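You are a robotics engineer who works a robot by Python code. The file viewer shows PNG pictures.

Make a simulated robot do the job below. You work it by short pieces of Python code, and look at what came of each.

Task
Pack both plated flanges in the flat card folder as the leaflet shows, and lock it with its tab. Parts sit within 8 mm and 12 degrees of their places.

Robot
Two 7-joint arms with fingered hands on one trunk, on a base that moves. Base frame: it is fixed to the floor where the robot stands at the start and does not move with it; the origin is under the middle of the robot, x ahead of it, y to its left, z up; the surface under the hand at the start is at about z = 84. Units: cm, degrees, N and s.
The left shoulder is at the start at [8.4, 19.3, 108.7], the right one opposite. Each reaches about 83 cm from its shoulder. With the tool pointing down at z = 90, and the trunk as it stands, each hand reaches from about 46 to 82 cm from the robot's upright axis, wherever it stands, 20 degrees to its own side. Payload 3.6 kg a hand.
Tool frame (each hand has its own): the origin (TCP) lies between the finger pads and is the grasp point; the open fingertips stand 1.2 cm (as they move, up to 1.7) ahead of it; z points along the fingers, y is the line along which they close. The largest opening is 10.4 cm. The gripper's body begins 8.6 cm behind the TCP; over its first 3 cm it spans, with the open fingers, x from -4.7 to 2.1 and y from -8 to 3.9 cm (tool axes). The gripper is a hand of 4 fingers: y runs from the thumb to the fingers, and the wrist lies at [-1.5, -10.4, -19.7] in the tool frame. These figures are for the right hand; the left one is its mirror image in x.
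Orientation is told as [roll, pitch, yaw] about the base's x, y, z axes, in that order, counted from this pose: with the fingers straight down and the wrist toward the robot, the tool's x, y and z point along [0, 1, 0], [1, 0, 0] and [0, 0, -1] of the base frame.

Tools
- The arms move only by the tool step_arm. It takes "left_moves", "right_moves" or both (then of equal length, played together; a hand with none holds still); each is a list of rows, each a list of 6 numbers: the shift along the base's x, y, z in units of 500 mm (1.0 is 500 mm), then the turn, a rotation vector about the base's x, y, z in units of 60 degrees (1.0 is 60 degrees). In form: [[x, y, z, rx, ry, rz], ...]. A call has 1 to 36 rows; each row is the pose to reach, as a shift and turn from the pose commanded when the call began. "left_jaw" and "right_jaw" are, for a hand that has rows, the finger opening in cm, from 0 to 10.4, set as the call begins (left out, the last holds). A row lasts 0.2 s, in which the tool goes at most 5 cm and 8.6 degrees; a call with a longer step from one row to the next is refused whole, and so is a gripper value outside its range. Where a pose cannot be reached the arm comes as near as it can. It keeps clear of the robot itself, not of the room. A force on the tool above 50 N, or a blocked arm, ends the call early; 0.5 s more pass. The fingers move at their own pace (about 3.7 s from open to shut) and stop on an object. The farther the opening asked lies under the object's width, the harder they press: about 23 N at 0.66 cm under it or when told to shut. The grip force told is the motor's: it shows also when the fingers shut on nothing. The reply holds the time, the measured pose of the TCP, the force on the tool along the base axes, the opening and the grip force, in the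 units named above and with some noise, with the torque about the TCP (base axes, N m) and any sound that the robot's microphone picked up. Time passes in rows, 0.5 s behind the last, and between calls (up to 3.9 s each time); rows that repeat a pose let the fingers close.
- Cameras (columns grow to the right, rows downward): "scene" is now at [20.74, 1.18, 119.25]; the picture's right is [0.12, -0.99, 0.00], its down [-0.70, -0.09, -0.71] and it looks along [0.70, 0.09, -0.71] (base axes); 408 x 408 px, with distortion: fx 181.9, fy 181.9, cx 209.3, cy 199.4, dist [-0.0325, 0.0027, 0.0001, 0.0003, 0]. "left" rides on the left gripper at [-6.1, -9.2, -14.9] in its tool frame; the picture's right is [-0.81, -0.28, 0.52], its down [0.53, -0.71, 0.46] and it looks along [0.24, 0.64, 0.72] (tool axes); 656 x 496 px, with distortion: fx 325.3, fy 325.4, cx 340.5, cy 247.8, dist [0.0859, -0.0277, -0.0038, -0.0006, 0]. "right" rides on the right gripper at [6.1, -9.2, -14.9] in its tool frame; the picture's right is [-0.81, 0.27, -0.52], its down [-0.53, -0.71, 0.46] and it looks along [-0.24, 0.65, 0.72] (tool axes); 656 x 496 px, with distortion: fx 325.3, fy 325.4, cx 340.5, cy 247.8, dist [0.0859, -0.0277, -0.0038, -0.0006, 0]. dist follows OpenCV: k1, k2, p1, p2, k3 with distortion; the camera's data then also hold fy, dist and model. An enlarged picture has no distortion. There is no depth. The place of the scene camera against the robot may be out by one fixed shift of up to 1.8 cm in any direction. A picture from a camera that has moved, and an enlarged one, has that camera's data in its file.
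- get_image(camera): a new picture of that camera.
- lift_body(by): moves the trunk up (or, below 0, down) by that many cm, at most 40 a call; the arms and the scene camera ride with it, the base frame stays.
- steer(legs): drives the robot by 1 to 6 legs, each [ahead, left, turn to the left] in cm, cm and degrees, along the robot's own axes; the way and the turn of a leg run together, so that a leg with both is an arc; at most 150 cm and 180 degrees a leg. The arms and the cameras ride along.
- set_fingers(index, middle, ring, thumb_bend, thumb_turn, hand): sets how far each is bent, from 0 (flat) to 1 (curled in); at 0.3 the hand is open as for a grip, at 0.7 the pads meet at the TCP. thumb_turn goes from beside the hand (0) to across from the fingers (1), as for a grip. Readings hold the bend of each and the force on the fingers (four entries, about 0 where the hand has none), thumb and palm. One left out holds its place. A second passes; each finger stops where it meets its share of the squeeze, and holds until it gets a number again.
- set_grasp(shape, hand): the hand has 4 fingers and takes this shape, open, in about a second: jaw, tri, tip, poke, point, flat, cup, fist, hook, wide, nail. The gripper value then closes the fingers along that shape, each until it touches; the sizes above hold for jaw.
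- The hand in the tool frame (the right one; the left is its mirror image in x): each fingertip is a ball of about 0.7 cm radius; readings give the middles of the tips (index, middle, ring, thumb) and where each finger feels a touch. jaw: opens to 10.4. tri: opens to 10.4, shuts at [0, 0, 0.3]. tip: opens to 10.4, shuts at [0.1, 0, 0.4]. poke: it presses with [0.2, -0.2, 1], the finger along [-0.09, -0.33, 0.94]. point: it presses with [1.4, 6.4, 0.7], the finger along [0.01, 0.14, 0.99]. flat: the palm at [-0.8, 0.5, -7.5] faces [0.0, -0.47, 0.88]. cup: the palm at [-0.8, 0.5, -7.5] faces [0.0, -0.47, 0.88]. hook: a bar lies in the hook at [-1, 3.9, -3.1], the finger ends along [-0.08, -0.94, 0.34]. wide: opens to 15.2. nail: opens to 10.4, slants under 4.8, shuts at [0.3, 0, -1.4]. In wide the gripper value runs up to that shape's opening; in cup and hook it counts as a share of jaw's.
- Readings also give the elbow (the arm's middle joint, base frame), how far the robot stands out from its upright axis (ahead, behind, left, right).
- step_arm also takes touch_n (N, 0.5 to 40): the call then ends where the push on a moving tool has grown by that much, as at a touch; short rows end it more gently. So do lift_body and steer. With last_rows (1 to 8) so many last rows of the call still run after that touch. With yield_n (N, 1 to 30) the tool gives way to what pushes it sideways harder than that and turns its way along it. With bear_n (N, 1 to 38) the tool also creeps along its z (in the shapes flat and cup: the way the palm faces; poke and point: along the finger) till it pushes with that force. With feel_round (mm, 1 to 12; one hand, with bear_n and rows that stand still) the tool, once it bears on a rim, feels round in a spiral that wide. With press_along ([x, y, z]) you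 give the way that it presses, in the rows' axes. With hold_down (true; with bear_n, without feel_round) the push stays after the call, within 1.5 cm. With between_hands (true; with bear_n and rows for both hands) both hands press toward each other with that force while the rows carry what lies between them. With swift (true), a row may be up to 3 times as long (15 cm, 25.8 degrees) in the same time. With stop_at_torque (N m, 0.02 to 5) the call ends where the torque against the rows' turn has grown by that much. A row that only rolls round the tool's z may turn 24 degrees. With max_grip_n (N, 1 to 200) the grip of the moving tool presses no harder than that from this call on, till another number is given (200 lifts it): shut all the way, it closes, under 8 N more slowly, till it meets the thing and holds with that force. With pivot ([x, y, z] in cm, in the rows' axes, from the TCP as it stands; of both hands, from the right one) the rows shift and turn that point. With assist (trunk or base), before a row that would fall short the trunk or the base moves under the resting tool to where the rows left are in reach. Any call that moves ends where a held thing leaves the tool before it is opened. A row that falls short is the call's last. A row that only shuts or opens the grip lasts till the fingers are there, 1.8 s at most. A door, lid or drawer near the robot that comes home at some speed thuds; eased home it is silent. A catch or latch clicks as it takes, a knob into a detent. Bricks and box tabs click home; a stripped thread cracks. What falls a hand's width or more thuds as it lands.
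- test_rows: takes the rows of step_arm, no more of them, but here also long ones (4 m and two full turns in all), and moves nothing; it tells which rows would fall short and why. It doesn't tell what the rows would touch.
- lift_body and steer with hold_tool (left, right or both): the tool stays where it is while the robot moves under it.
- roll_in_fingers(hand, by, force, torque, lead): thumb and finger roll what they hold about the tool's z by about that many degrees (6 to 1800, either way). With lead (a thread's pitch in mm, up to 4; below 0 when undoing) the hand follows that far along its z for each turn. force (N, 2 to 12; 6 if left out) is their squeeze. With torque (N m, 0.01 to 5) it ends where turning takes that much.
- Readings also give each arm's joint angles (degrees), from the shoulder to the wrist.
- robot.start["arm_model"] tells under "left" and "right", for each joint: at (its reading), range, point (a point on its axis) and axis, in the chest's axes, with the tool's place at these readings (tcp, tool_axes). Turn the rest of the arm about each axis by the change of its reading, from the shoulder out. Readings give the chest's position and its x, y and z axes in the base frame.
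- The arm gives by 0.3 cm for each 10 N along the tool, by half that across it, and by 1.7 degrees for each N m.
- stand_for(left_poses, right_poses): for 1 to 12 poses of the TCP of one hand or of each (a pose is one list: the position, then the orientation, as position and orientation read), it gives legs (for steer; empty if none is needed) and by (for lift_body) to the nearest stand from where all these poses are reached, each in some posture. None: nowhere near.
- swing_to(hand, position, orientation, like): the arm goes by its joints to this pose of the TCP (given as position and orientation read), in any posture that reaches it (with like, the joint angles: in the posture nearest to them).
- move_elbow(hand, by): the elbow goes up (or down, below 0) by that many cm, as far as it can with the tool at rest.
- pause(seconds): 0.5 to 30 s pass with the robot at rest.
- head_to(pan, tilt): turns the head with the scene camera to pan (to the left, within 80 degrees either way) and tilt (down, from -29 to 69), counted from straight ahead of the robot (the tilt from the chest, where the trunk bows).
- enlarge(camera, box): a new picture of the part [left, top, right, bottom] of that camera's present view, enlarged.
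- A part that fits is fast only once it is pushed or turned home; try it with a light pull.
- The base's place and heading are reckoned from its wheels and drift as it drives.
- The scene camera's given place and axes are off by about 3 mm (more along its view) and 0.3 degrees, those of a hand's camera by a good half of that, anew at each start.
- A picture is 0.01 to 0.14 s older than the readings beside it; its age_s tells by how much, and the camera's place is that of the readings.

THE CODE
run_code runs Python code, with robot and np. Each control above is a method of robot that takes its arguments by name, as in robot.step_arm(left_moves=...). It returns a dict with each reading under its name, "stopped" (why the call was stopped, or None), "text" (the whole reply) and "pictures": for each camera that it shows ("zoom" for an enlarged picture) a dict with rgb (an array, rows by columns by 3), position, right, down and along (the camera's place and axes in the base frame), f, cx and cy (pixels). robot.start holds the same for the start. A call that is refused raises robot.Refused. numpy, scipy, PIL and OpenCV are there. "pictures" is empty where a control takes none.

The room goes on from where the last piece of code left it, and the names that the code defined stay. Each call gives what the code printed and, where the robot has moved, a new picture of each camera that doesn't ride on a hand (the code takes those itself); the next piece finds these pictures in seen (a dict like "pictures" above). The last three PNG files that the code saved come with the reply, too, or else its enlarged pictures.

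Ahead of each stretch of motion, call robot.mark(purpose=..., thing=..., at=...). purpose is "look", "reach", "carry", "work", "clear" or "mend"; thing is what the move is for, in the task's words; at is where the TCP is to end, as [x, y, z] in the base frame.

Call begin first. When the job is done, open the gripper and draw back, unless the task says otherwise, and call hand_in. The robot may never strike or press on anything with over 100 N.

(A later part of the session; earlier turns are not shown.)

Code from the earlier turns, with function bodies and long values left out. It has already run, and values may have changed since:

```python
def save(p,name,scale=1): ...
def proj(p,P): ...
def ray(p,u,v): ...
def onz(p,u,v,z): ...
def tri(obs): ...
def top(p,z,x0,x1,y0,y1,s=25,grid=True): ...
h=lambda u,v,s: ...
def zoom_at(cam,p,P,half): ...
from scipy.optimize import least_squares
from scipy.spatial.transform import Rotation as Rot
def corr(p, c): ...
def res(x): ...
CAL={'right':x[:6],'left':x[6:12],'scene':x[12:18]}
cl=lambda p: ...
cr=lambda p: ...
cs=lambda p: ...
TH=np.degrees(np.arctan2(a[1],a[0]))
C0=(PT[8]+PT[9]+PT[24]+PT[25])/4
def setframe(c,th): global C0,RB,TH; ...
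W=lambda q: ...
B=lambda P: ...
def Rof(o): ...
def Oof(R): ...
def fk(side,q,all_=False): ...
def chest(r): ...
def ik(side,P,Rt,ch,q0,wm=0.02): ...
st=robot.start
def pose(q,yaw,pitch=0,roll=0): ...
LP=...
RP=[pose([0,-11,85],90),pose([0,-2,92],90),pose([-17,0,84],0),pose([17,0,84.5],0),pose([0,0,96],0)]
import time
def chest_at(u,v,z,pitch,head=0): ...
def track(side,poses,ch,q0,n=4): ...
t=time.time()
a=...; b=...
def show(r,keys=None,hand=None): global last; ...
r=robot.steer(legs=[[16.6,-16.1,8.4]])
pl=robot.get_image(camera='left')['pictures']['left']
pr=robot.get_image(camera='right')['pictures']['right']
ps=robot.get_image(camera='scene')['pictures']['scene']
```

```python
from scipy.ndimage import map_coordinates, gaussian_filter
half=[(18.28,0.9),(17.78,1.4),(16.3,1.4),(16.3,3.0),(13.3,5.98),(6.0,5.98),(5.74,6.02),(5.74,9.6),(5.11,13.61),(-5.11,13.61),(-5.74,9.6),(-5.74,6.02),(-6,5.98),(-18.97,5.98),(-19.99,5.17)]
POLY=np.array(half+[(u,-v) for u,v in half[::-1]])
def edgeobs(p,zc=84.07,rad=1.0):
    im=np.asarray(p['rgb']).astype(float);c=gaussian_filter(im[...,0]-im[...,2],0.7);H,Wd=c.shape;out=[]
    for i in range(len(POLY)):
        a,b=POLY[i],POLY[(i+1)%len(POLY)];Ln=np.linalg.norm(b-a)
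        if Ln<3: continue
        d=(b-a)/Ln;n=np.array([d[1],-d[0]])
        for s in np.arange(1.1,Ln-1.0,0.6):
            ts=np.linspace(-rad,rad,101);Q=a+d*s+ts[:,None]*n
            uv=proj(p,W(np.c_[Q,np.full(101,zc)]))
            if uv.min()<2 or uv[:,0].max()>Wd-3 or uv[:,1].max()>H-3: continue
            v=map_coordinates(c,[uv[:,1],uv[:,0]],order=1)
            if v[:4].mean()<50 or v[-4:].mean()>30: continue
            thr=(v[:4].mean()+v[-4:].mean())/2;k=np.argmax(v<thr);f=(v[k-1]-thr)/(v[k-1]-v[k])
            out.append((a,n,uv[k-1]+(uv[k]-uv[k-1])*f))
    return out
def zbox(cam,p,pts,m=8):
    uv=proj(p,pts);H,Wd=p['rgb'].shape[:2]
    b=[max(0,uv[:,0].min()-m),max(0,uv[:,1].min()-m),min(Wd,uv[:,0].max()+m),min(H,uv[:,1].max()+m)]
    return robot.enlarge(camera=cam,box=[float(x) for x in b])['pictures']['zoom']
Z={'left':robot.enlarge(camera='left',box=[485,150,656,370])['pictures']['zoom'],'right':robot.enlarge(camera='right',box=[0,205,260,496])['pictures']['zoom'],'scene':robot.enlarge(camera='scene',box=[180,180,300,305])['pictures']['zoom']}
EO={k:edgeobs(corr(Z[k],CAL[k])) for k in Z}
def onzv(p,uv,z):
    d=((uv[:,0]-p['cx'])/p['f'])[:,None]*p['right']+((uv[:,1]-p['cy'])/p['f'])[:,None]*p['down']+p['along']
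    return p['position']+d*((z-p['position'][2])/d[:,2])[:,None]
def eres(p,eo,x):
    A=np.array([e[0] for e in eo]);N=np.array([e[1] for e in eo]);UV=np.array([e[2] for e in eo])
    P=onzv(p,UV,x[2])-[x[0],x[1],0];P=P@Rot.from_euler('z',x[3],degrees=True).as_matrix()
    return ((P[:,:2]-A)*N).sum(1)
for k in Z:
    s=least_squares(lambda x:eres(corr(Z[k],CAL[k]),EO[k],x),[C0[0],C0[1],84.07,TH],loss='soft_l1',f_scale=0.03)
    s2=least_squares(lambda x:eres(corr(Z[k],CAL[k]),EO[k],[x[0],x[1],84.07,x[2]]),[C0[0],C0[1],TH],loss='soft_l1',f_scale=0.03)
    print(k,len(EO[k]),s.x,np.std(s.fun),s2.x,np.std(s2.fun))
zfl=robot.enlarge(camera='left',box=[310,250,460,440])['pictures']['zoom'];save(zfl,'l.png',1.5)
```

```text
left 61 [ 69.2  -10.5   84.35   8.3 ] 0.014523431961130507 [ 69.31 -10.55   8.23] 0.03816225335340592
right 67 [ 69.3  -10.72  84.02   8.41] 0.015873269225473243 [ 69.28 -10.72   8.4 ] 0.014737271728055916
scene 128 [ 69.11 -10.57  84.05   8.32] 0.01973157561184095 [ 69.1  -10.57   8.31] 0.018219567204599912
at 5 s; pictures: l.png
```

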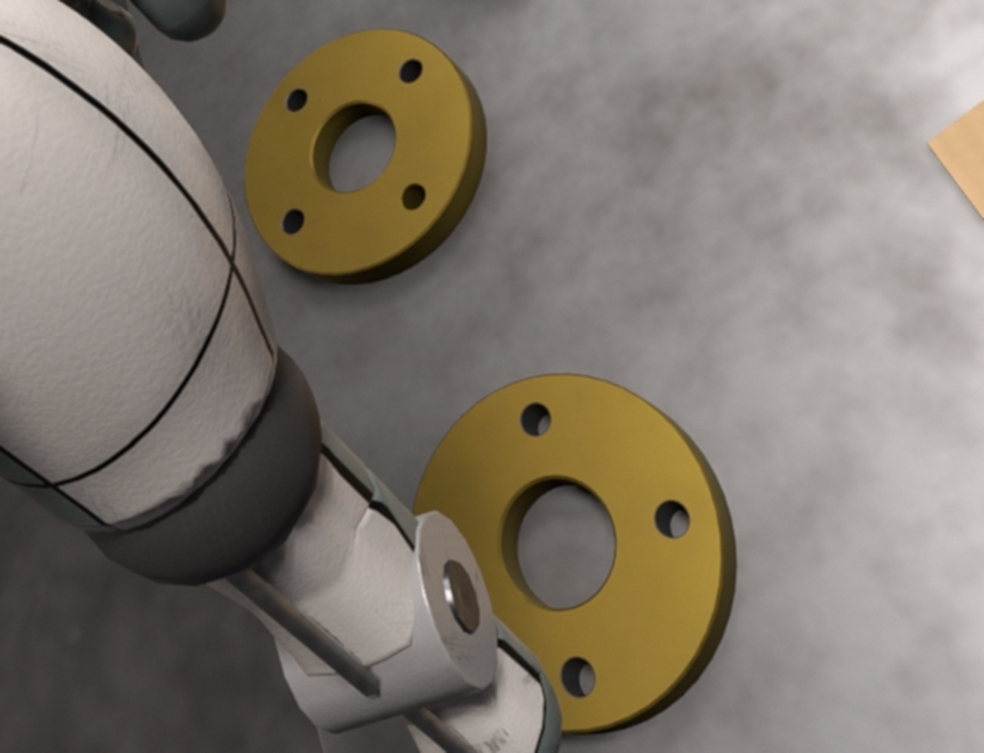

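```python
setframe([69.23,-10.6],8.32)
a=np.array([onz(cl(zfl),*h(*uv,1.5),85.33) for uv in [(535,419),(672,519),(578,677)]]);F1=(a[0]+a[2])/2
b=np.array([onz(cl(zfl),*h(*uv,1.5),85.33) for uv in [(411,70),(414,196),(293,221),(297,100)]]);F2=b.mean(0);print(F1,F2)
CMD={}
def sync(hand,r=None):
    r=r or last; CMD[hand]=(np.array(r[hand+'_position'],float),Rof(r[hand+'_orientation']))
sync('left');sync('right')
def dense(P0,Ra,wps,step,rstep,ease=True,rnd=0):
    # polyline through waypoints (P,R), resampled at even pace, corners optionally rounded
    Ps=[np.array(P0,float)];Rs=[Ra];c=[0.]
    for P,R in wps:
        P=np.array(P,float);Pa=Ps[-1];Rp=Rs[-1];rv=Rot.from_matrix(R@Rp.T).as_rotvec()
        cost=max(np.linalg.norm(P-Pa)/step,np.degrees(np.linalg.norm(rv))/rstep,1e-3);n=max(1,int(np.ceil(cost*10)))
        for t in np.linspace(0,1,n+1)[1:]:
            Ps.append(Pa+(P-Pa)*t);Rs.append(Rot.from_rotvec(rv*t).as_matrix()@Rp);c.append(c[-1]+cost/n)
    Ps=np.array(Ps);c=np.array(c)
    if rnd:
        Q=Ps.copy()
        for i in range(len(Ps)):
            k=int(min(rnd*10,i,len(Ps)-1-i));Q[i]=Ps[i-k:i+k+1].mean(0)
        Ps=Q
    n=int(np.ceil(c[-1]-1e-6))
    w=np.ones(max(n,1))
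    if ease and n>=2: w=np.r_[0.5,np.ones(n-1),0.5]
    ts=np.cumsum(w)/w.sum()*c[-1]
    from scipy.spatial.transform import Slerp
    sl=Slerp(c,Rot.from_matrix(np.array(Rs)))
    return [(np.array([np.interp(t,c,Ps[:,k]) for k in range(3)]),sl(min(t,c[-1])).as_matrix()) for t in ts]
def plan(hand,wps,step=4.0,rstep=7.5,**k): return dense(*CMD[hand],wps,step,rstep,**k)
def rows(hand,poses):
    P0,Ra=CMD[hand]
    return [[float(x) for x in np.r_[(P-P0)/50,np.degrees(Rot.from_matrix(R@Ra.T).as_rotvec())/60]] for P,R in poses]
def args(left,right):
    n=max(len(left or []),len(right or []));a={}
    for hd,ps_ in (('left',left),('right',right)):
        if ps_: a[hd+'_moves']=rows(hd,list(ps_)+[ps_[-1]]*(n-len(ps_)))
    return a
def test(left=None,right=None): print(robot.test_rows(**args(left,right))['text'])
def brief(r,hands):
    if r['stopped']: print('STOPPED:',r['stopped'])
    known=('left_','right_','time','trunk','robot x','stands','chest','head')
    for l in r['text'].split('\n'):
        if not l.startswith(known): print('  >',l)
    for hd in hands:
        print('t',r['time'],hd,'B',B(r[hd+'_position']),'o',r[hd+'_orientation'],'F(uvz)',np.array(r[hd+'_contact_force'])@RB,'T',r[hd+'_wrist_torque'],'w',r[hd+'_width'],'g',r[hd+'_grip_force'],'ff',r[hd+'_finger forces'])
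        print('    tips',r[hd+'_fingertips'],'bend',r[hd+'_bend'],'q',r[hd+'_joint angles'])
        for k in r:
            if k.startswith(hd) and k[len(hd)+1:] not in ('position','orientation','contact_force','wrist_torque','width','grip_force','finger forces','fingertips','bend','joint angles','elbow','shape'): print('    ',k,r[k])
def go(left=None,right=None,**kw):
    global last
    r=robot.step_arm(**args(left,right),**kw);last=r
    for hd,ps_ in (('left',left),('right',right)):
        if ps_:
            if r['stopped'] or 'bear_n' in kw or 'yield_n' in kw: sync(hd,r)
            else: CMD[hd]=ps_[-1]
    brief(r,[hd for hd,p_ in (('left',left),('right',right)) if p_]);return r
def img(cam): return robot.get_image(camera=cam)['pictures'][cam]
ZT=83.77
Rg=Rof([0,0,8]);off=np.array([0.5,0,0]);G1=np.r_[F1[:2],ZT+1.25]-Rg@off
pa=plan('left',[(G1+[0,0,12],Rg),(G1+[0,0,5],Rg)],rnd=1.5);test(pa)
robot.mark(purpose='reach',thing='plated flange',at=G1.tolist())
r=robot.set_grasp(shape='wide',hand='left');brief(r,['left'])
r=go(pa,left_jaw=13.0)
pl=img('left');save(pl,'l.png',1.5)
```

```text
[63.68 19.8  85.33] [81.13 24.08 85.33]
every row is in reach
left fingertips at the last pose, as now bent (base frame): [[69.5, 19.7, 89.6], [69.3, 21.4, 89.5], [69.2, 23.1, 89.9], [57.8, 18.7, 89.7]]
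t 5.5 left B [ -4.91  22.97 114.6 ] o [0.0, 0.0, 8.1] F(uvz) [ 0.21 -0.64  0.5 ] T [0.0, -0.02, 0.02] w 14.92 g 0.0 ff [0.0, 0.0, 0.0, 0.0, 0.0, 0.1]
    tips [[-0.61, 8.14, -1.28], [1.13, 8.17, -1.21], [2.85, 8.1, -1.53], [0.02, -8.3, -1.47]] bend [0.15, 0.16, 0.15, 0.0, 1.0] q [114.9, 57.1, -53.8, 123.5, 74.2, -102.5, 58.1]
  > left joints allow a turn about the tool's z of: [200.0, -130.0]
t 7.6 left B [-0.92 30.67 89.72] o [0.0, 0.1, 8.1] F(uvz) [-1.04 -1.57 -0.8 ] T [0.01, -0.03, -0.02] w 13.02 g 0.1 ff [0.0, 0.0, 0.1, 0.1, 0.0, 0.0]
    tips [[-0.64, 7.27, -0.49], [1.08, 7.13, -0.47], [2.84, 7.35, -0.78], [0.03, -7.24, -0.58]] bend [0.23, 0.23, 0.21, 0.0, 1.0] q [82.6, 70.4, -67.1, 118.0, 46.7, -62.2, 53.9]
     left joints allow a turn about the tool's z of [200.0, -130.0]
at 8 s; pictures: scene, l.png
```

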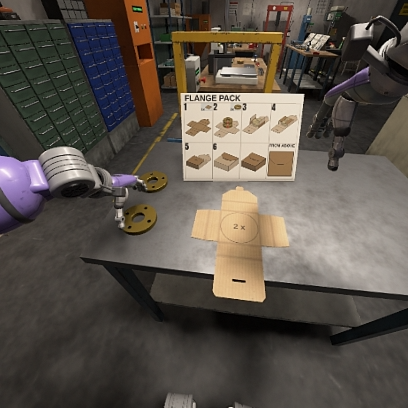

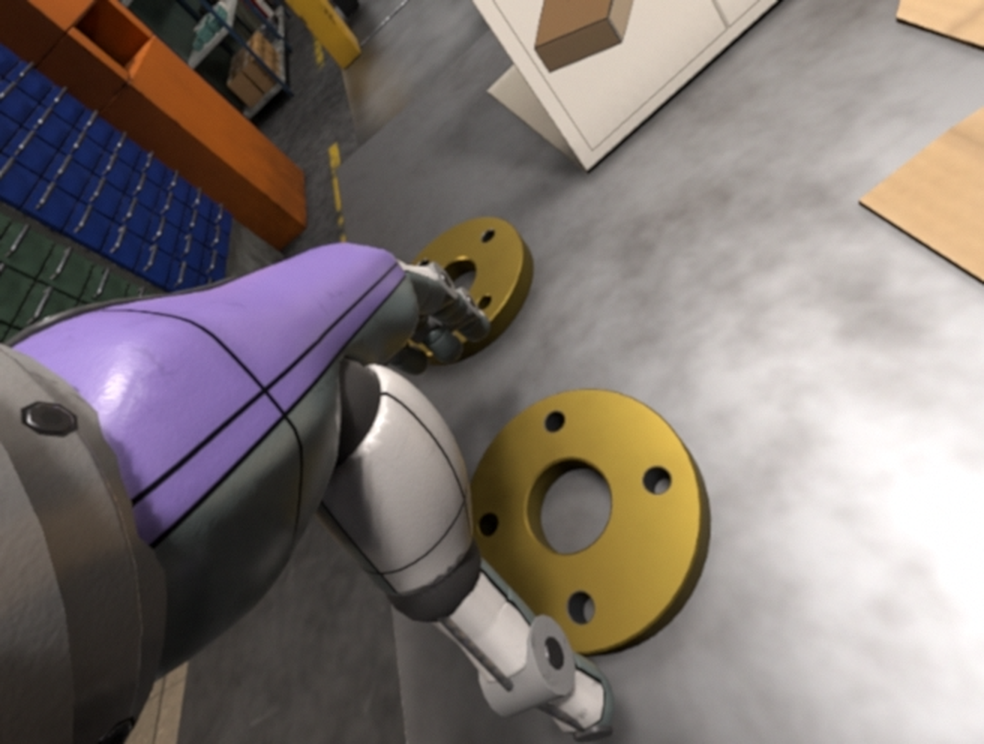

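```python
def holes(p,uvs):
    # fit flange pose (x,y,z,ang) from 4 bolt holes given clockwise seen from above
    uvs=np.array(uvs);P=np.array([onz(p,*uv,85.33) for uv in uvs]);c=P.mean(0);a0=np.degrees(np.arctan2(P[0,1]-c[1],P[0,0]-c[0]))
    def f(x):
        an=np.radians(x[3]-90*np.arange(4));return (proj(p,np.c_[x[0]+4.02*np.cos(an),x[1]+4.02*np.sin(an),np.full(4,x[2])])-uvs).ravel()
    s=least_squares(f,np.r_[c,a0]);return s.x,np.abs(s.fun).max(),c
print(holes(cl(pl),[h(*uv,1.5) for uv in [(555,421),(657,480),(581,607),(488,523)]]))
g=robot.get_image(camera='left');print(g['text']);print(g.keys())
print(CMD['left'][0],last['left_position'],pl['position']-Rof(last['left_orientation'])@np.array([-6.14,-9.1,-14.85]))
```

```text
(array([63.63, 19.62, 85.65, -6.4 ]), np.float64(0.37157863212121356), array([63.76, 19.75, 85.33]))
taken
dict_keys(['stopped', 'text', 'taken', 'pictures'])
[63.75 19.3  90.02] [63.88, 19.61, 89.72] [63.71 19.57 89.97]
at 8 s; pictures: none, as the robot has not moved
```

```python
G1=np.r_[63.68,19.62,84.85]-Rg@off
r=go(plan('left',[(G1,Rg)],step=2.0),left_jaw=12.2,touch_n=4)
r=go([CMD['left']]*2,left_jaw=10.0)
pl=img('left');save(pl,'l.png',1.5)
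```

```text
> left joints allow a turn about the tool's z of: [200.0, -130.0]
t 10.1 left B [-1.13 30.3  84.81] o [0.0, 0.1, 8.1] F(uvz) [ 0.35 -0.35  1.1 ] T [-0.02, 0.01, -0.01] w 12.22 g 0.0 ff [0.1, 0.1, 0.1, 0.1, 0.0, 0.0]
    tips [[-0.68, 6.85, -0.2], [1.18, 6.82, -0.12], [2.92, 6.93, -0.56], [-0.02, -6.8, -0.36]] bend [0.26, 0.25, 0.24, 0.0, 0.99] q [76.7, 67.9, -68.9, 114.7, 39.3, -57.3, 57.0]
     left joints allow a turn about the tool's z of [200.0, -130.0]
  > left joints allow a turn about the tool's z of: [200.0, -130.0]
t 11.1 left B [-1.16 30.22 84.94] o [0.0, -0.2, 8.0] F(uvz) [-1.71  0.05  3.5 ] T [0.09, -0.16, 0.01] w 11.22 g 23.1 ff [14.8, 7.2, 0.0, 0.0, 20.0, 0.0]
    tips [[-0.55, 6.13, 0.16], [1.1, 6.11, 0.16], [2.78, 5.94, 0.03], [0.15, -5.72, 0.11]] bend [0.3, 0.29, 0.31, 0.38, 0.97] q [76.7, 68.1, -68.9, 115.0, 39.1, -57.3, 57.2]
     left_mean force [-0.88, -0.43, 1.74]
     left_touch [[-0.57, 5.56, -0.61], [1.01, 6.06, 0.65], None, [0.02, -5.35, -0.45]]
     left joints allow a turn about the tool's z of [200.0, -130.0]
at 11 s; pictures: scene, l.png
```

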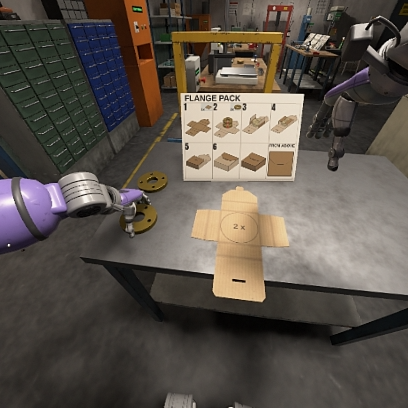

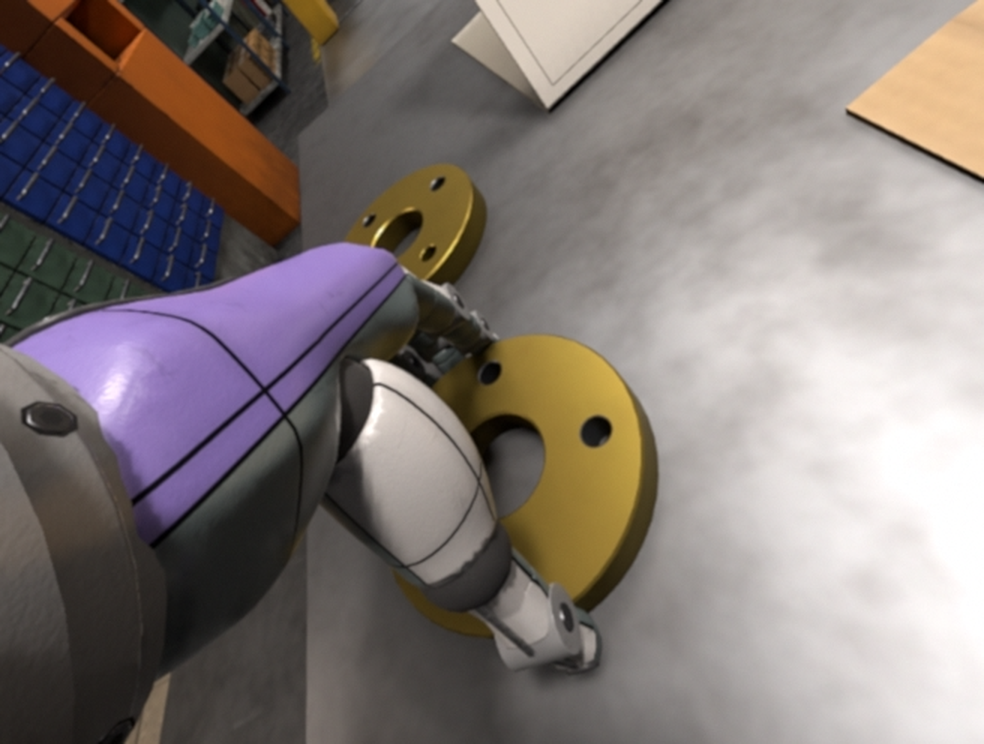

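```python
robot.mark(purpose='carry',thing='plated flange',at=[69.1,-11.1,85.3])
P=CMD['left'][0]
r=go([(P+[0,0,z],Rg) for z in (0.3,0.8,1.5,2.3,2.8)])
pl=img('left');save(pl,'l.png',1.5)
zs=robot.enlarge(camera='scene',box=[105,180,175,250])['pictures']['zoom'];save(zs,'s.png',2)
```

```text
STOPPED: stopped in row 5 (left hand): the held thing left the tool; the commanded pose is now the measured one
  > left joints allow a turn about the tool's z of: [200.0, -130.0]
  > stopped in row 5 (left hand): the held thing left the tool; the commanded pose is now the measured one
t 12.5 left B [-1.05 30.29 87.5 ] o [0.1, 0.0, 8.0] F(uvz) [0.24 0.27 0.1 ] T [-0.02, -0.02, -0.01] w 9.57 g 0.1 ff [0.0, 0.0, 0.1, 0.0, 0.0, 0.0]
    tips [[-0.6, 5.59, 0.4], [1.11, 5.72, 0.39], [2.8, 5.85, 0.08], [0.02, -5.63, 0.27]] bend [0.32, 0.32, 0.31, 0.34, 0.97] q [79.1, 69.3, -67.0, 117.1, 43.0, -60.4, 55.3]
     left joints allow a turn about the tool's z of [200.0, -130.0]
at 12 s; pictures: scene, l.png, s.png
```

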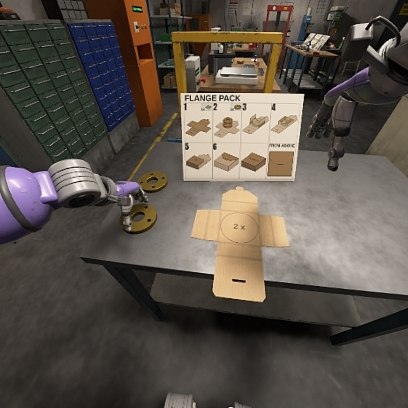

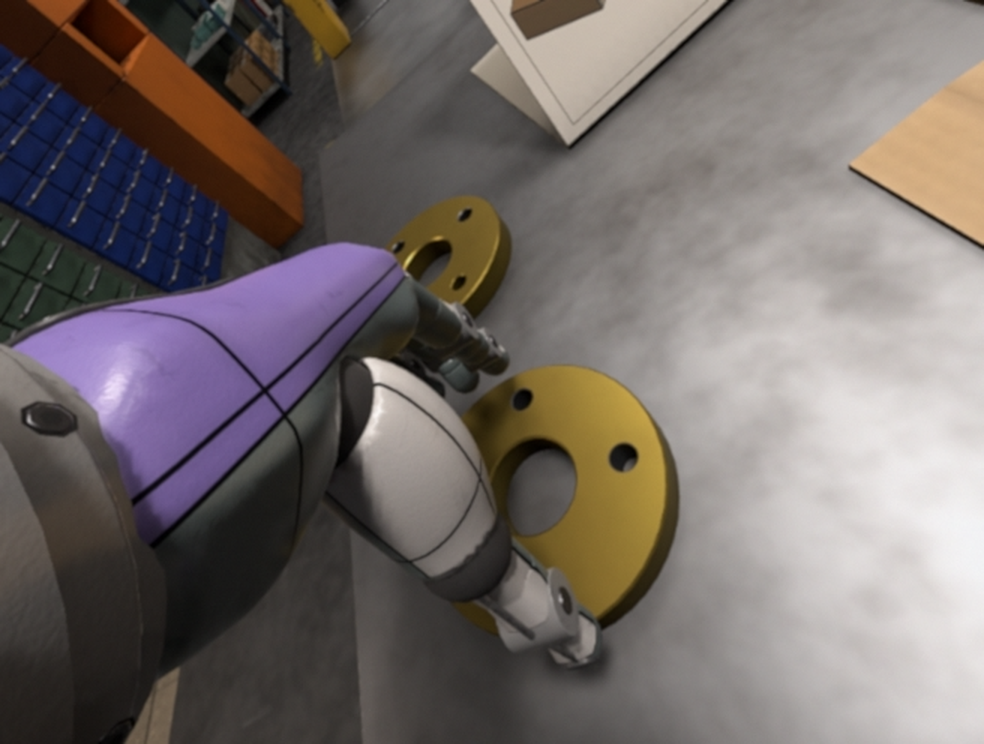

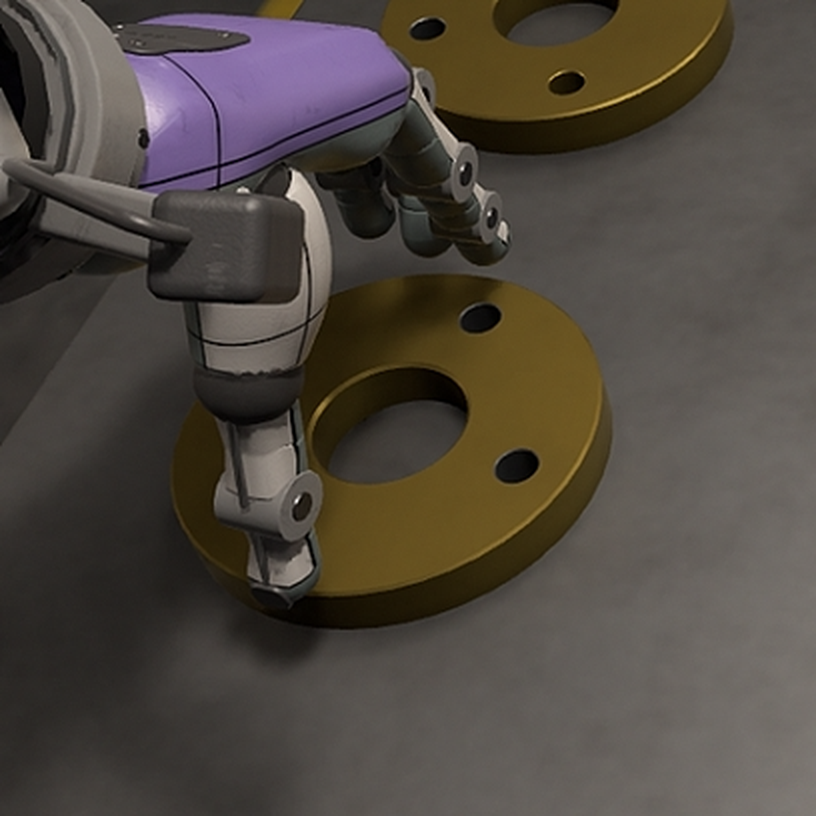

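```python
zl1=robot.enlarge(camera='left',box=[255,165,365,275])['pictures']['zoom'];save(zl1,'l.png',1.5)
zl2=robot.enlarge(camera='left',box=[300,345,430,460])['pictures']['zoom'];save(zl2,'l2.png',1.5)
zs2=robot.enlarge(camera='scene',box=[128,180,158,210])['pictures']['zoom'];save(zs2,'s.png',2)
```

```text
at 12 s; pictures: l.png, l2.png, s.png
```

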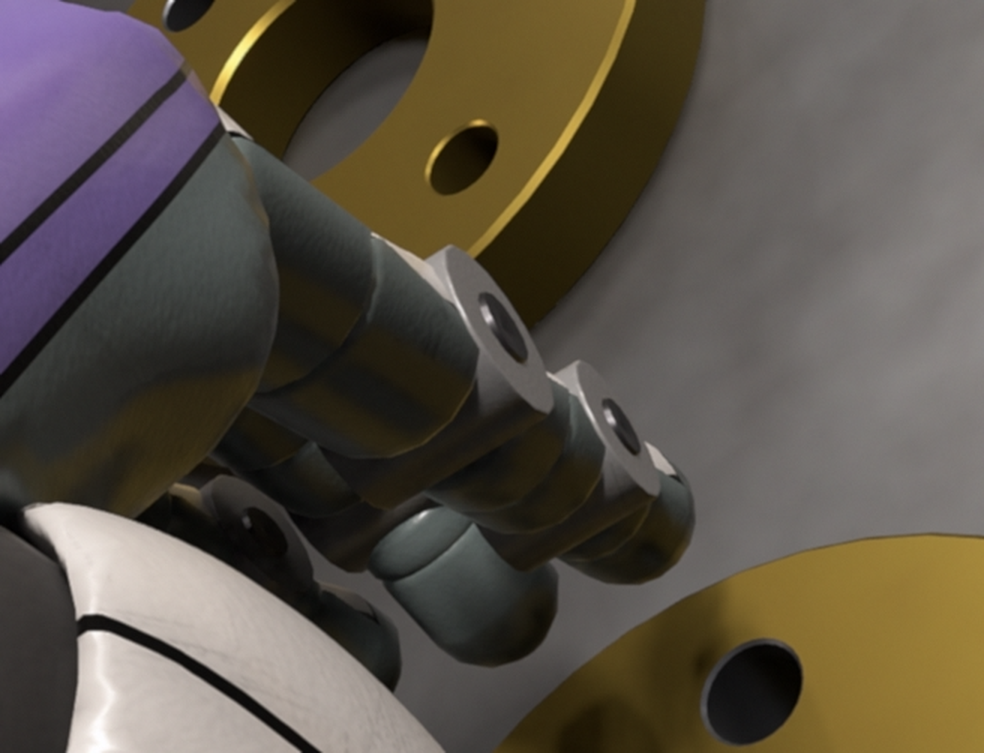

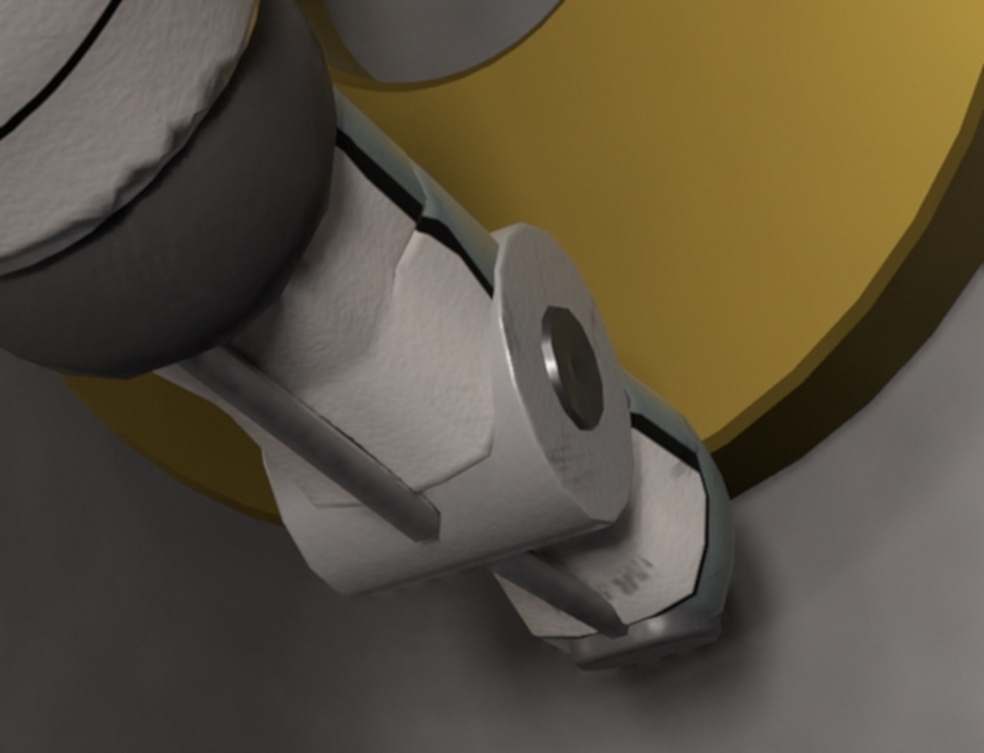

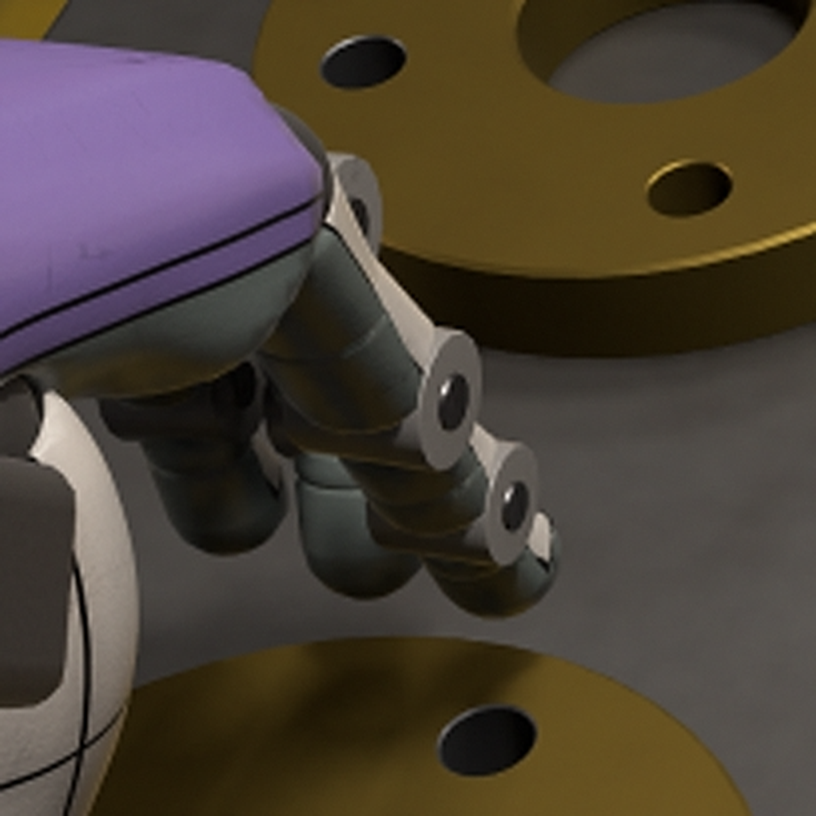

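```python
def T(hand,P,r=None):
    r=r or last; return (np.asarray(P)-np.array(r[hand+'_position']))@Rof(r[hand+'_orientation'])
def onplane(p,u,v,P0,n):
    o,d=ray(p,u,v);return o+d*((np.asarray(P0)-o)@n)/(d@n)
for nm,a,b in [('PIP',(cl(zl1),*h(506,327,1.5)),(cs(zs2),*h(454,400,2))),('DIP',(cl(zl1),*h(623,426,1.5)),(cs(zs2),*h(515,503,2))),('itip',(cl(zl1),*h(622,513,1.5)),(cs(zs2),*h(492,555,2))),('mtip',(cl(zl1),*h(488,596,1.5)),(cs(zs2),*h(365,537,2))),('tIP',(cl(zl2),*h(576,366,1.5)),(cs(zs),*h(306,503,2))),('nailR',(cl(zl2),*h(719,634,1.5)),(cs(zs),*h(302,597,2))),('nailL',(cl(zl2),*h(582,666,1.5)),(cs(zs),*h(254,598,2))),('hole',(cl(zl1),*h(752,692,1.5)),(cs(zs2),*h(488,740,2))),('hole2',(cl(pl),*h(623,457,1.5)),(cs(zs),*h(517,466,2)))]:
    X,e=tri([a,b]);print(nm,T('left',X),e,X)
Pm=np.array(last['left_position']);Rm=Rof(last['left_orientation'])
for nm,p,uv,x in [('PIP',zl1,(506,327),-1.9),('DIP',zl1,(623,426),-1.6),('itip',zl1,(622,513),-0.6),('mtip',zl1,(488,596),1.1),('tIP',zl2,(576,366),-1.0),('nailR',zl2,(719,634),-0.5),('nailL',zl2,(582,666),0.5)]:
    print(nm,T('left',onplane(cl(p),*h(*uv,1.5),Pm+Rm[:,0]*x,Rm[:,0])))
print(onz(cl(pl),*h(523,399,1.5),85.55),onz(cl(pl),*h(623,457,1.5),85.55))
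```

```text
PIP [-1.68  3.75 -3.92] [0.15, 0.15] [67.76 18.07 91.42]
DIP [-1.35  4.79 -1.29] [0.16, 0.16] [68.74 18.55 88.79]
itip [-0.47  5.37  0.24] [0.17, 0.17] [69.19 19.5  87.26]
mtip [1.18 5.52 0.31] [0.17, 0.17] [69.11 21.16 87.2 ]
tIP [-0.62 -5.2  -1.34] [0.03, 0.03] [58.75 17.88 88.84]
nailR [-0.23 -6.43  0.82] [0.16, 0.16] [57.48 18.1  86.68]
nailL [ 1.15 -6.2   1.39] [0.05, 0.05] [57.51 19.5  86.11]
hole [-0.18  4.57  2.66] [0.16, 0.16] [68.36 19.68 84.84]
hole2 [-3.14 -0.44  2.67] [0.12, 0.12] [63.81 16.06 84.82]
PIP [-1.9   3.   -4.74]
DIP [-1.6   4.03 -2.24]
itip [-0.6   5.08 -0.29]
mtip [ 1.1   5.39 -0.06]
tIP [-1.   -5.5  -2.35]
nailR [-0.5  -6.68 -0.31]
nailL [ 0.5  -6.5  -0.18]
[68.04 19.35 85.55] [63.59 15.85 85.55]
at 12 s; pictures: none, as the robot has not moved
```

```python
zA=robot.enlarge(camera='left',box=[235,115,365,225])['pictures']['zoom'];save(zA,'a.png',1.5)
zB=robot.enlarge(camera='left',box=[290,235,460,365])['pictures']['zoom'];save(zB,'b.png',1.5)
zC=robot.enlarge(camera='left',box=[530,0,656,180])['pictures']['zoom']
zD=robot.enlarge(camera='scene',box=[112,165,182,240])['pictures']['zoom'];save(zD,'c.png',2.5)
eC=edgeobs(cl(zC),84.3);print(len(eC))
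```

```text
15
at 12 s; pictures: a.png, b.png, c.png
```

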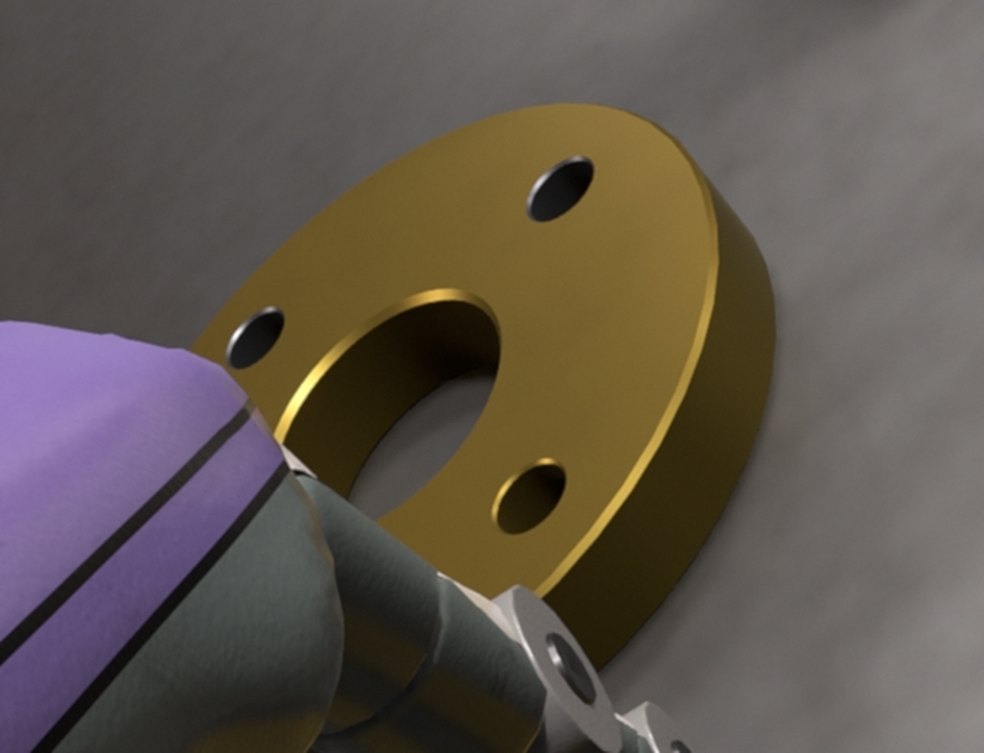

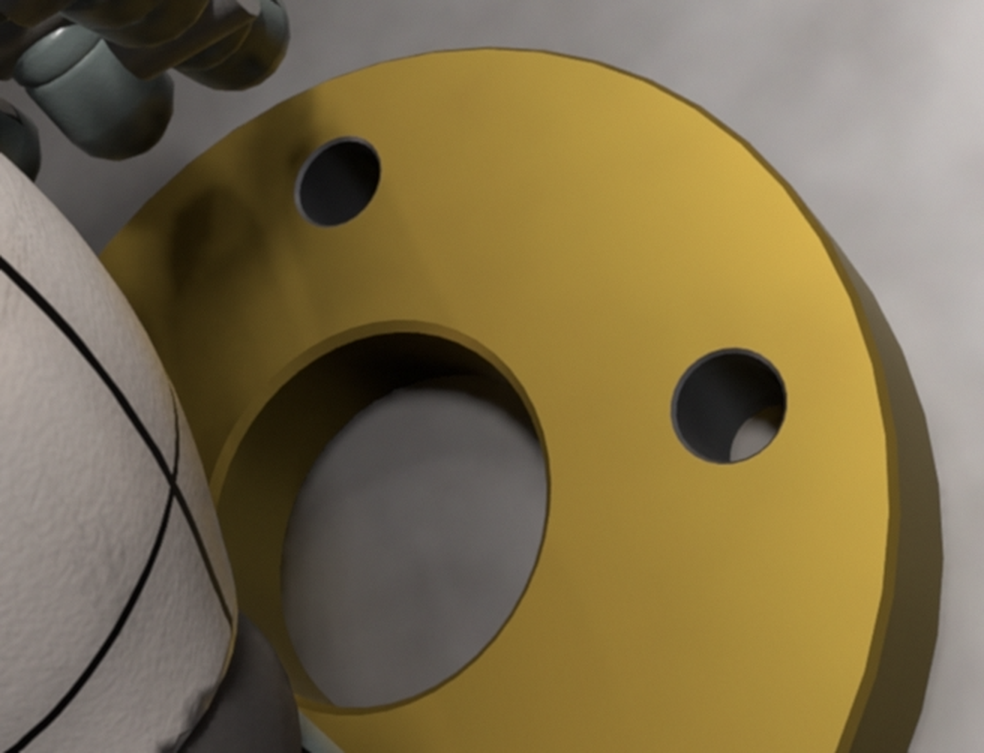

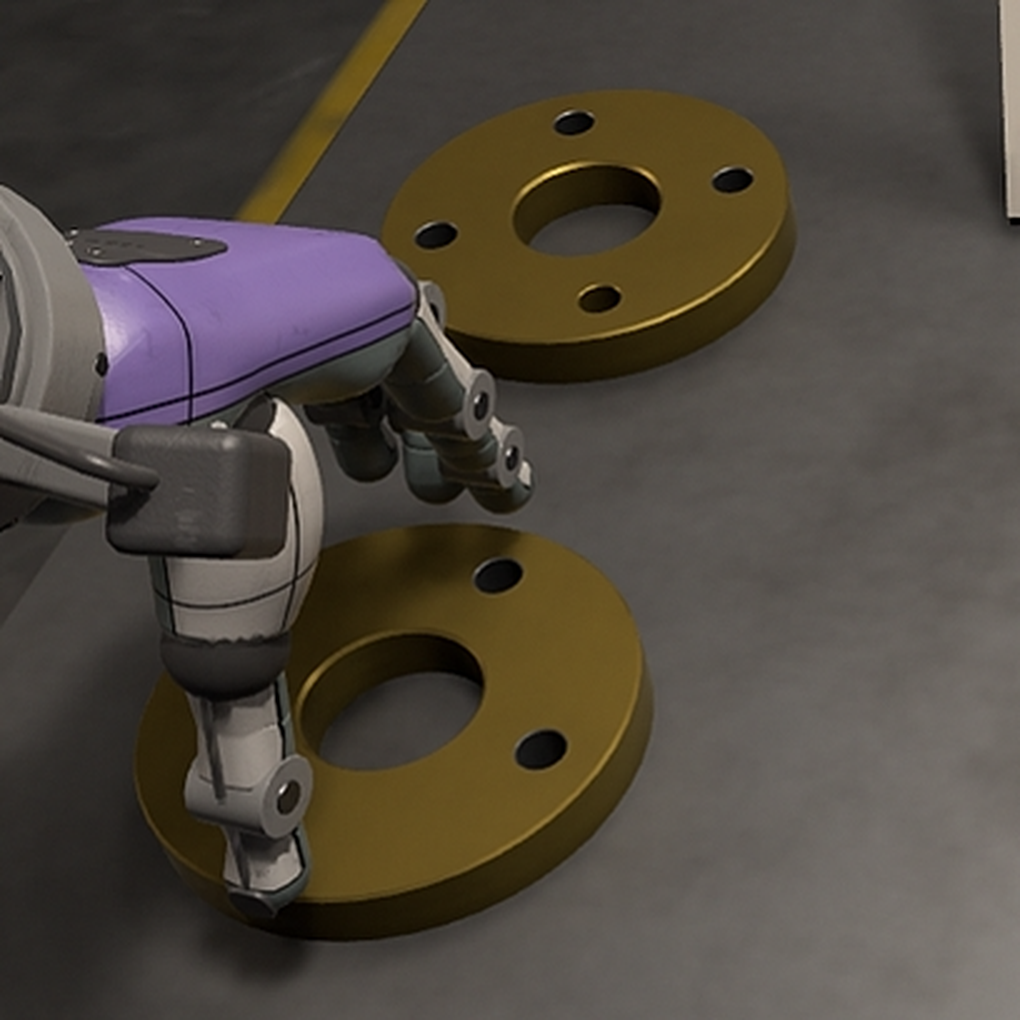

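```python
HO=[('left',zA,1,0,h(560,188,1.5)),('left',zA,1,1,h(529,496,1.5)),('left',zA,1,3,h(255,337,1.5)),
('left',zB,0,0,h(337,181,1.5)),('left',zB,0,1,h(729,405,1.5)),
('scene',zD,1,0,h(732,180,2.5)),('scene',zD,1,1,h(599,298,2.5)),('scene',zD,1,2,h(436,234,2.5)),('scene',zD,1,3,h(574,122,2.5)),('scene',zD,0,0,h(498,575,2.5)),('scene',zD,0,1,h(541,749,2.5))]
HO+=[('left',zfl,1,i,h(*uv,1.5)) for i,uv in enumerate([(411,70),(414,196),(293,221),(297,100)])]
def res2(x):
    C={'right':x[0:6],'left':x[6:12],'scene':x[12:18]};bx=x[18:22];Fs=x[22:28].reshape(2,3);th=x[28];rb=x[29];sc=x[30];dl=x[31:37];out=[]
    def cam(k,p): return corr(p,C[k]+(dl if (p is zA or p is zB or p is zC) else 0))
    for k,p,eo in [(k,Z[k],EO[k]) for k in Z]+[('left',zC,eC)]:
        out+=list(eres(cam(k,p),[(a*sc,n,uv) for a,n,uv in eo],bx)/0.06)
    for k,p,f,i,uv in HO:
        an=np.radians(Fs[f,2]-90*i);out+=list((proj(cam(k,p),[Fs[f,0]+rb*np.cos(an),Fs[f,1]+rb*np.sin(an),bx[2]+th])-uv)/0.7)
    for k in ('left','right'): out+=list(C[k][:3]/np.array([.15,.15,.25]))+list(C[k][3:]/0.17)
    out+=list((C['scene'][:3]-CAL['scene'][:3])/0.3)+list((C['scene'][3:]-CAL['scene'][3:])/0.2)+list(dl/0.05)+[(th-1.27)/0.05,(bx[2]-84.3)/0.1]
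    return np.array(out)
x0=np.r_[CAL['right'],CAL['left'],CAL['scene'],69.2,-10.6,84.2,8.3,64,19.8,-6.8,81,24,-57,1.27,4.02,1,np.zeros(6)]
s=least_squares(res2,x0);x=s.x;print(s.cost);print(x[:18].reshape(3,6));print(x[18:22],x[22:28],x[28:30],x[30],x[31:])
```

```text
16.664126292136856
[[ 0.04 -0.1  -0.3   0.13 -0.03  0.04]
 [ 0.1   0.03  0.12  0.05  0.04  0.11]
 [-0.67  0.62  0.84  0.14 -0.06 -0.02]]
[ 69.18 -10.56  84.27   8.3 ] [ 63.88  19.73  -6.4   80.88  23.86 -57.26] [1.3  4.01] 0.9991831262985951 [ 0.02  0.03 -0.04 -0.02  0.02 -0.01]
at 12 s; pictures: none, as the robot has not moved
```

```python
CAL={'right':x[0:6].copy(),'left':x[6:12].copy(),'scene':x[12:18].copy()};setframe(x[18:20],x[21]);ZC=84.27;ZT=83.97
F1=np.r_[x[22:24],85.57];F2=np.r_[x[25:27],85.57]
off=np.array([0.25,3.6,0]);G1=np.r_[F1[:2],85.6]-Rg@off
robot.mark(purpose='mend',thing='plated flange',at=G1.tolist())
r=robot.set_grasp(shape='tri',hand='left');brief(r,['left'])
r=go(plan('left',[(np.r_[G1[:2],87.7],Rg)],step=1.0),left_jaw=5.8)
pl=img('left');save(pl,'l.png',1.5)
zD=robot.enlarge(camera='scene',box=[100,175,170,250])['pictures']['zoom'];save(zD,'c.png',2)
```

```text
t 13.4 left B [-1.01 30.23 87.5 ] o [0.1, 0.0, 8.0] F(uvz) [ 0.31  0.06 -0.1 ] T [-0.01, 0.01, -0.03] w 9.69 g 0.0 ff [0.1, 0.1, 0.1, 0.1, 0.1, 0.0]
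    tips [[-0.97, 5.48, 0.39], [0.88, 5.84, 0.34], [2.49, -0.69, -4.99], [0.06, -5.92, 0.07]] bend [0.32, 0.3, 0.92, 0.34, 0.98] q [79.1, 69.3, -67.0, 117.1, 43.1, -60.4, 55.3]
  > left joints allow a turn about the tool's z of: [210.0, -120.0]
t 15.1 left B [-4.6  30.49 87.9 ] o [0.1, 0.0, 8.0] F(uvz) [-0.21 -0.07 -0.6 ] T [0.0, 0.04, 0.03] w 5.67 g 0.2 ff [0.0, 0.1, 0.0, 0.0, 0.0, 0.0]
    tips [[-0.79, 3.53, 0.48], [0.85, 3.63, 0.4], [2.43, -0.72, -5.52], [0.01, -3.57, 0.37]] bend [0.48, 0.48, 0.95, 0.49, 1.0] q [76.3, 74.8, -66.7, 124.5, 41.2, -60.1, 59.2]
     left joints allow a turn about the tool's z of [210.0, -120.0]
at 15 s; pictures: scene, l.png, c.png
```

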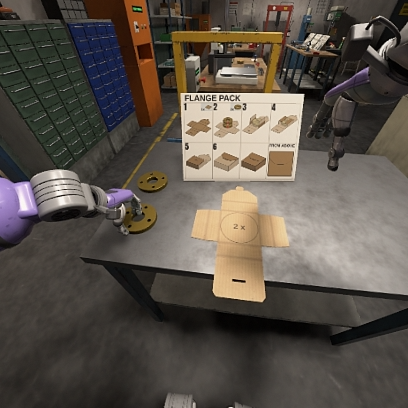

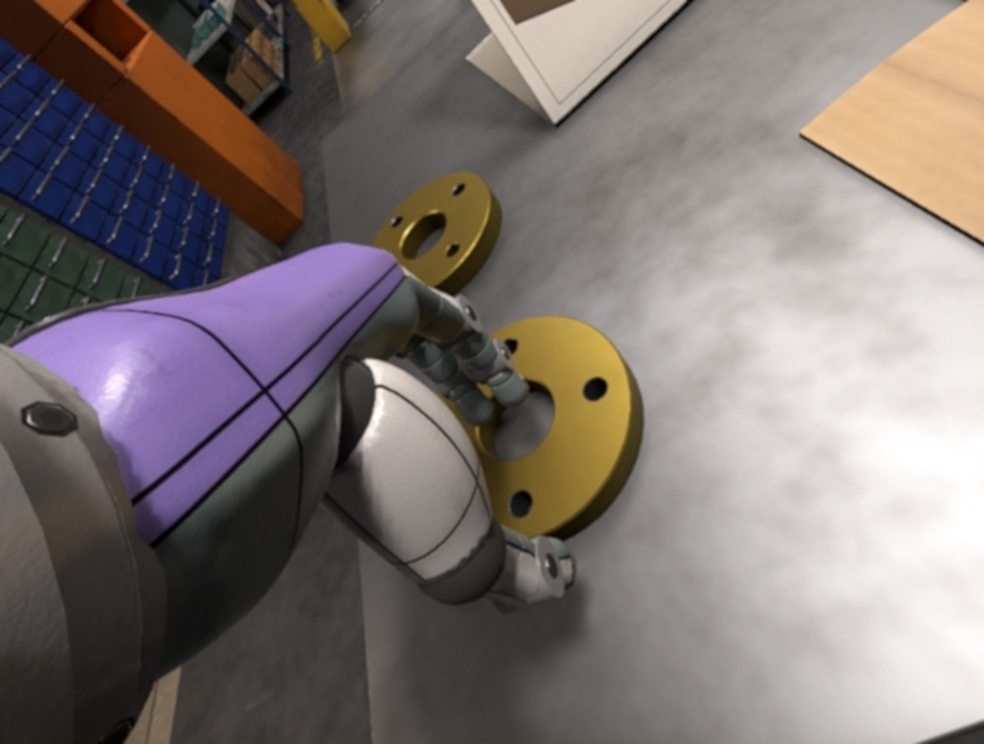

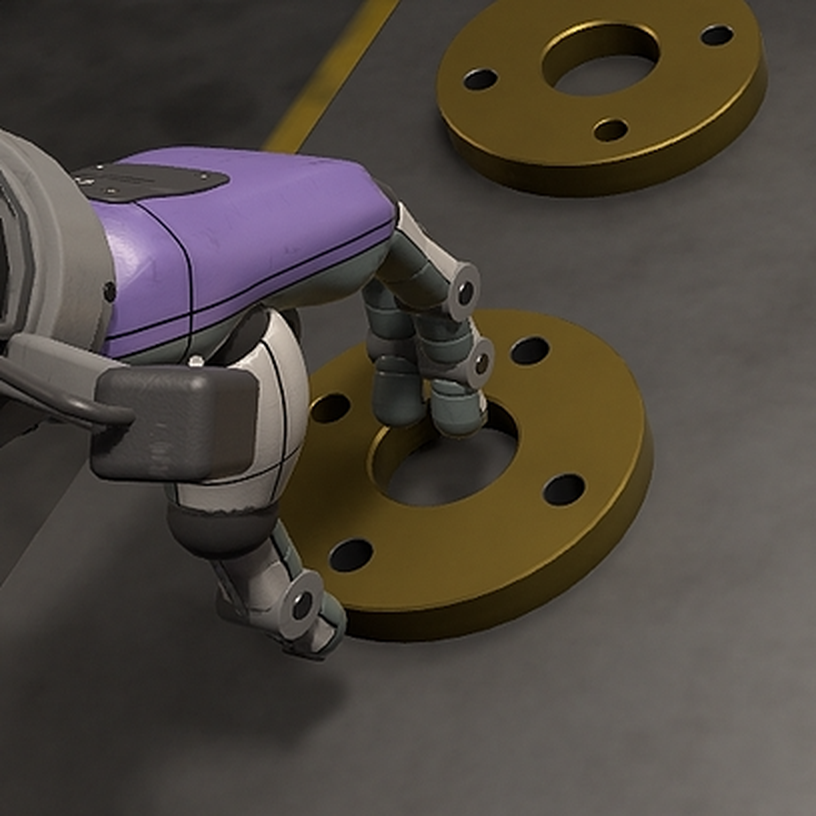

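```python
off=np.array([0.03,3.6,0]);G1=np.r_[F1[:2],85.24]-Rg@off
r=go(plan('left',[(G1,Rg)],step=1.2),touch_n=4)
if not r['stopped']:
    r=go([CMD['left']],left_jaw=2.0)
pl=img('left');save(pl,'l.png',1.5)
zD=robot.enlarge(camera='scene',box=[100,175,170,250])['pictures']['zoom'];save(zD,'c.png',2)
```

```text
> left joints allow a turn about the tool's z of: [210.0, -120.0]
t 16.6 left B [-4.64 30.75 85.23] o [0.1, 0.0, 8.0] F(uvz) [-1.2   0.07  0.  ] T [0.02, -0.02, 0.0] w 5.73 g 0.1 ff [0.0, 0.6, 0.0, 0.0, 0.1, 0.0]
    tips [[-0.87, 3.62, 0.42], [0.89, 3.56, 0.26], [2.43, -0.72, -5.52], [-0.02, -3.64, 0.29]] bend [0.48, 0.48, 0.95, 0.48, 1.0] q [73.3, 73.7, -67.8, 122.1, 37.3, -57.1, 60.4]
     left_touch [None, [1.3, 5.33, -0.29], None, None]
     left joints allow a turn about the tool's z of [210.0, -120.0]
  > left joints allow a turn about the tool's z of: [210.0, -120.0]
t 17.9 left B [-4.59 30.71 85.22] o [0.0, 0.0, 7.9] F(uvz) [ 1.87 -0.37  0.  ] T [-0.03, -0.03, -0.05] w 3.04 g 22.8 ff [11.8, 10.5, 0.1, 0.0, 20.7, 0.0]
    tips [[-0.8, 2.17, 0.41], [0.92, 2.28, 0.4], [2.49, -0.76, -6.01], [-0.02, -2.25, 0.33]] bend [0.58, 0.58, 0.98, 0.58, 1.0] q [73.3, 73.7, -67.8, 122.1, 37.3, -57.0, 60.4]
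     left_mean force [0.68, -0.08, 0.24]
     left_touch [[-0.9, 1.99, 0.39], [1.09, 1.99, 0.39], None, [-0.06, -1.84, 0.19]]
     left joints allow a turn about the tool's z of [210.0, -120.0]
at 18 s; pictures: scene, l.png, c.png
```

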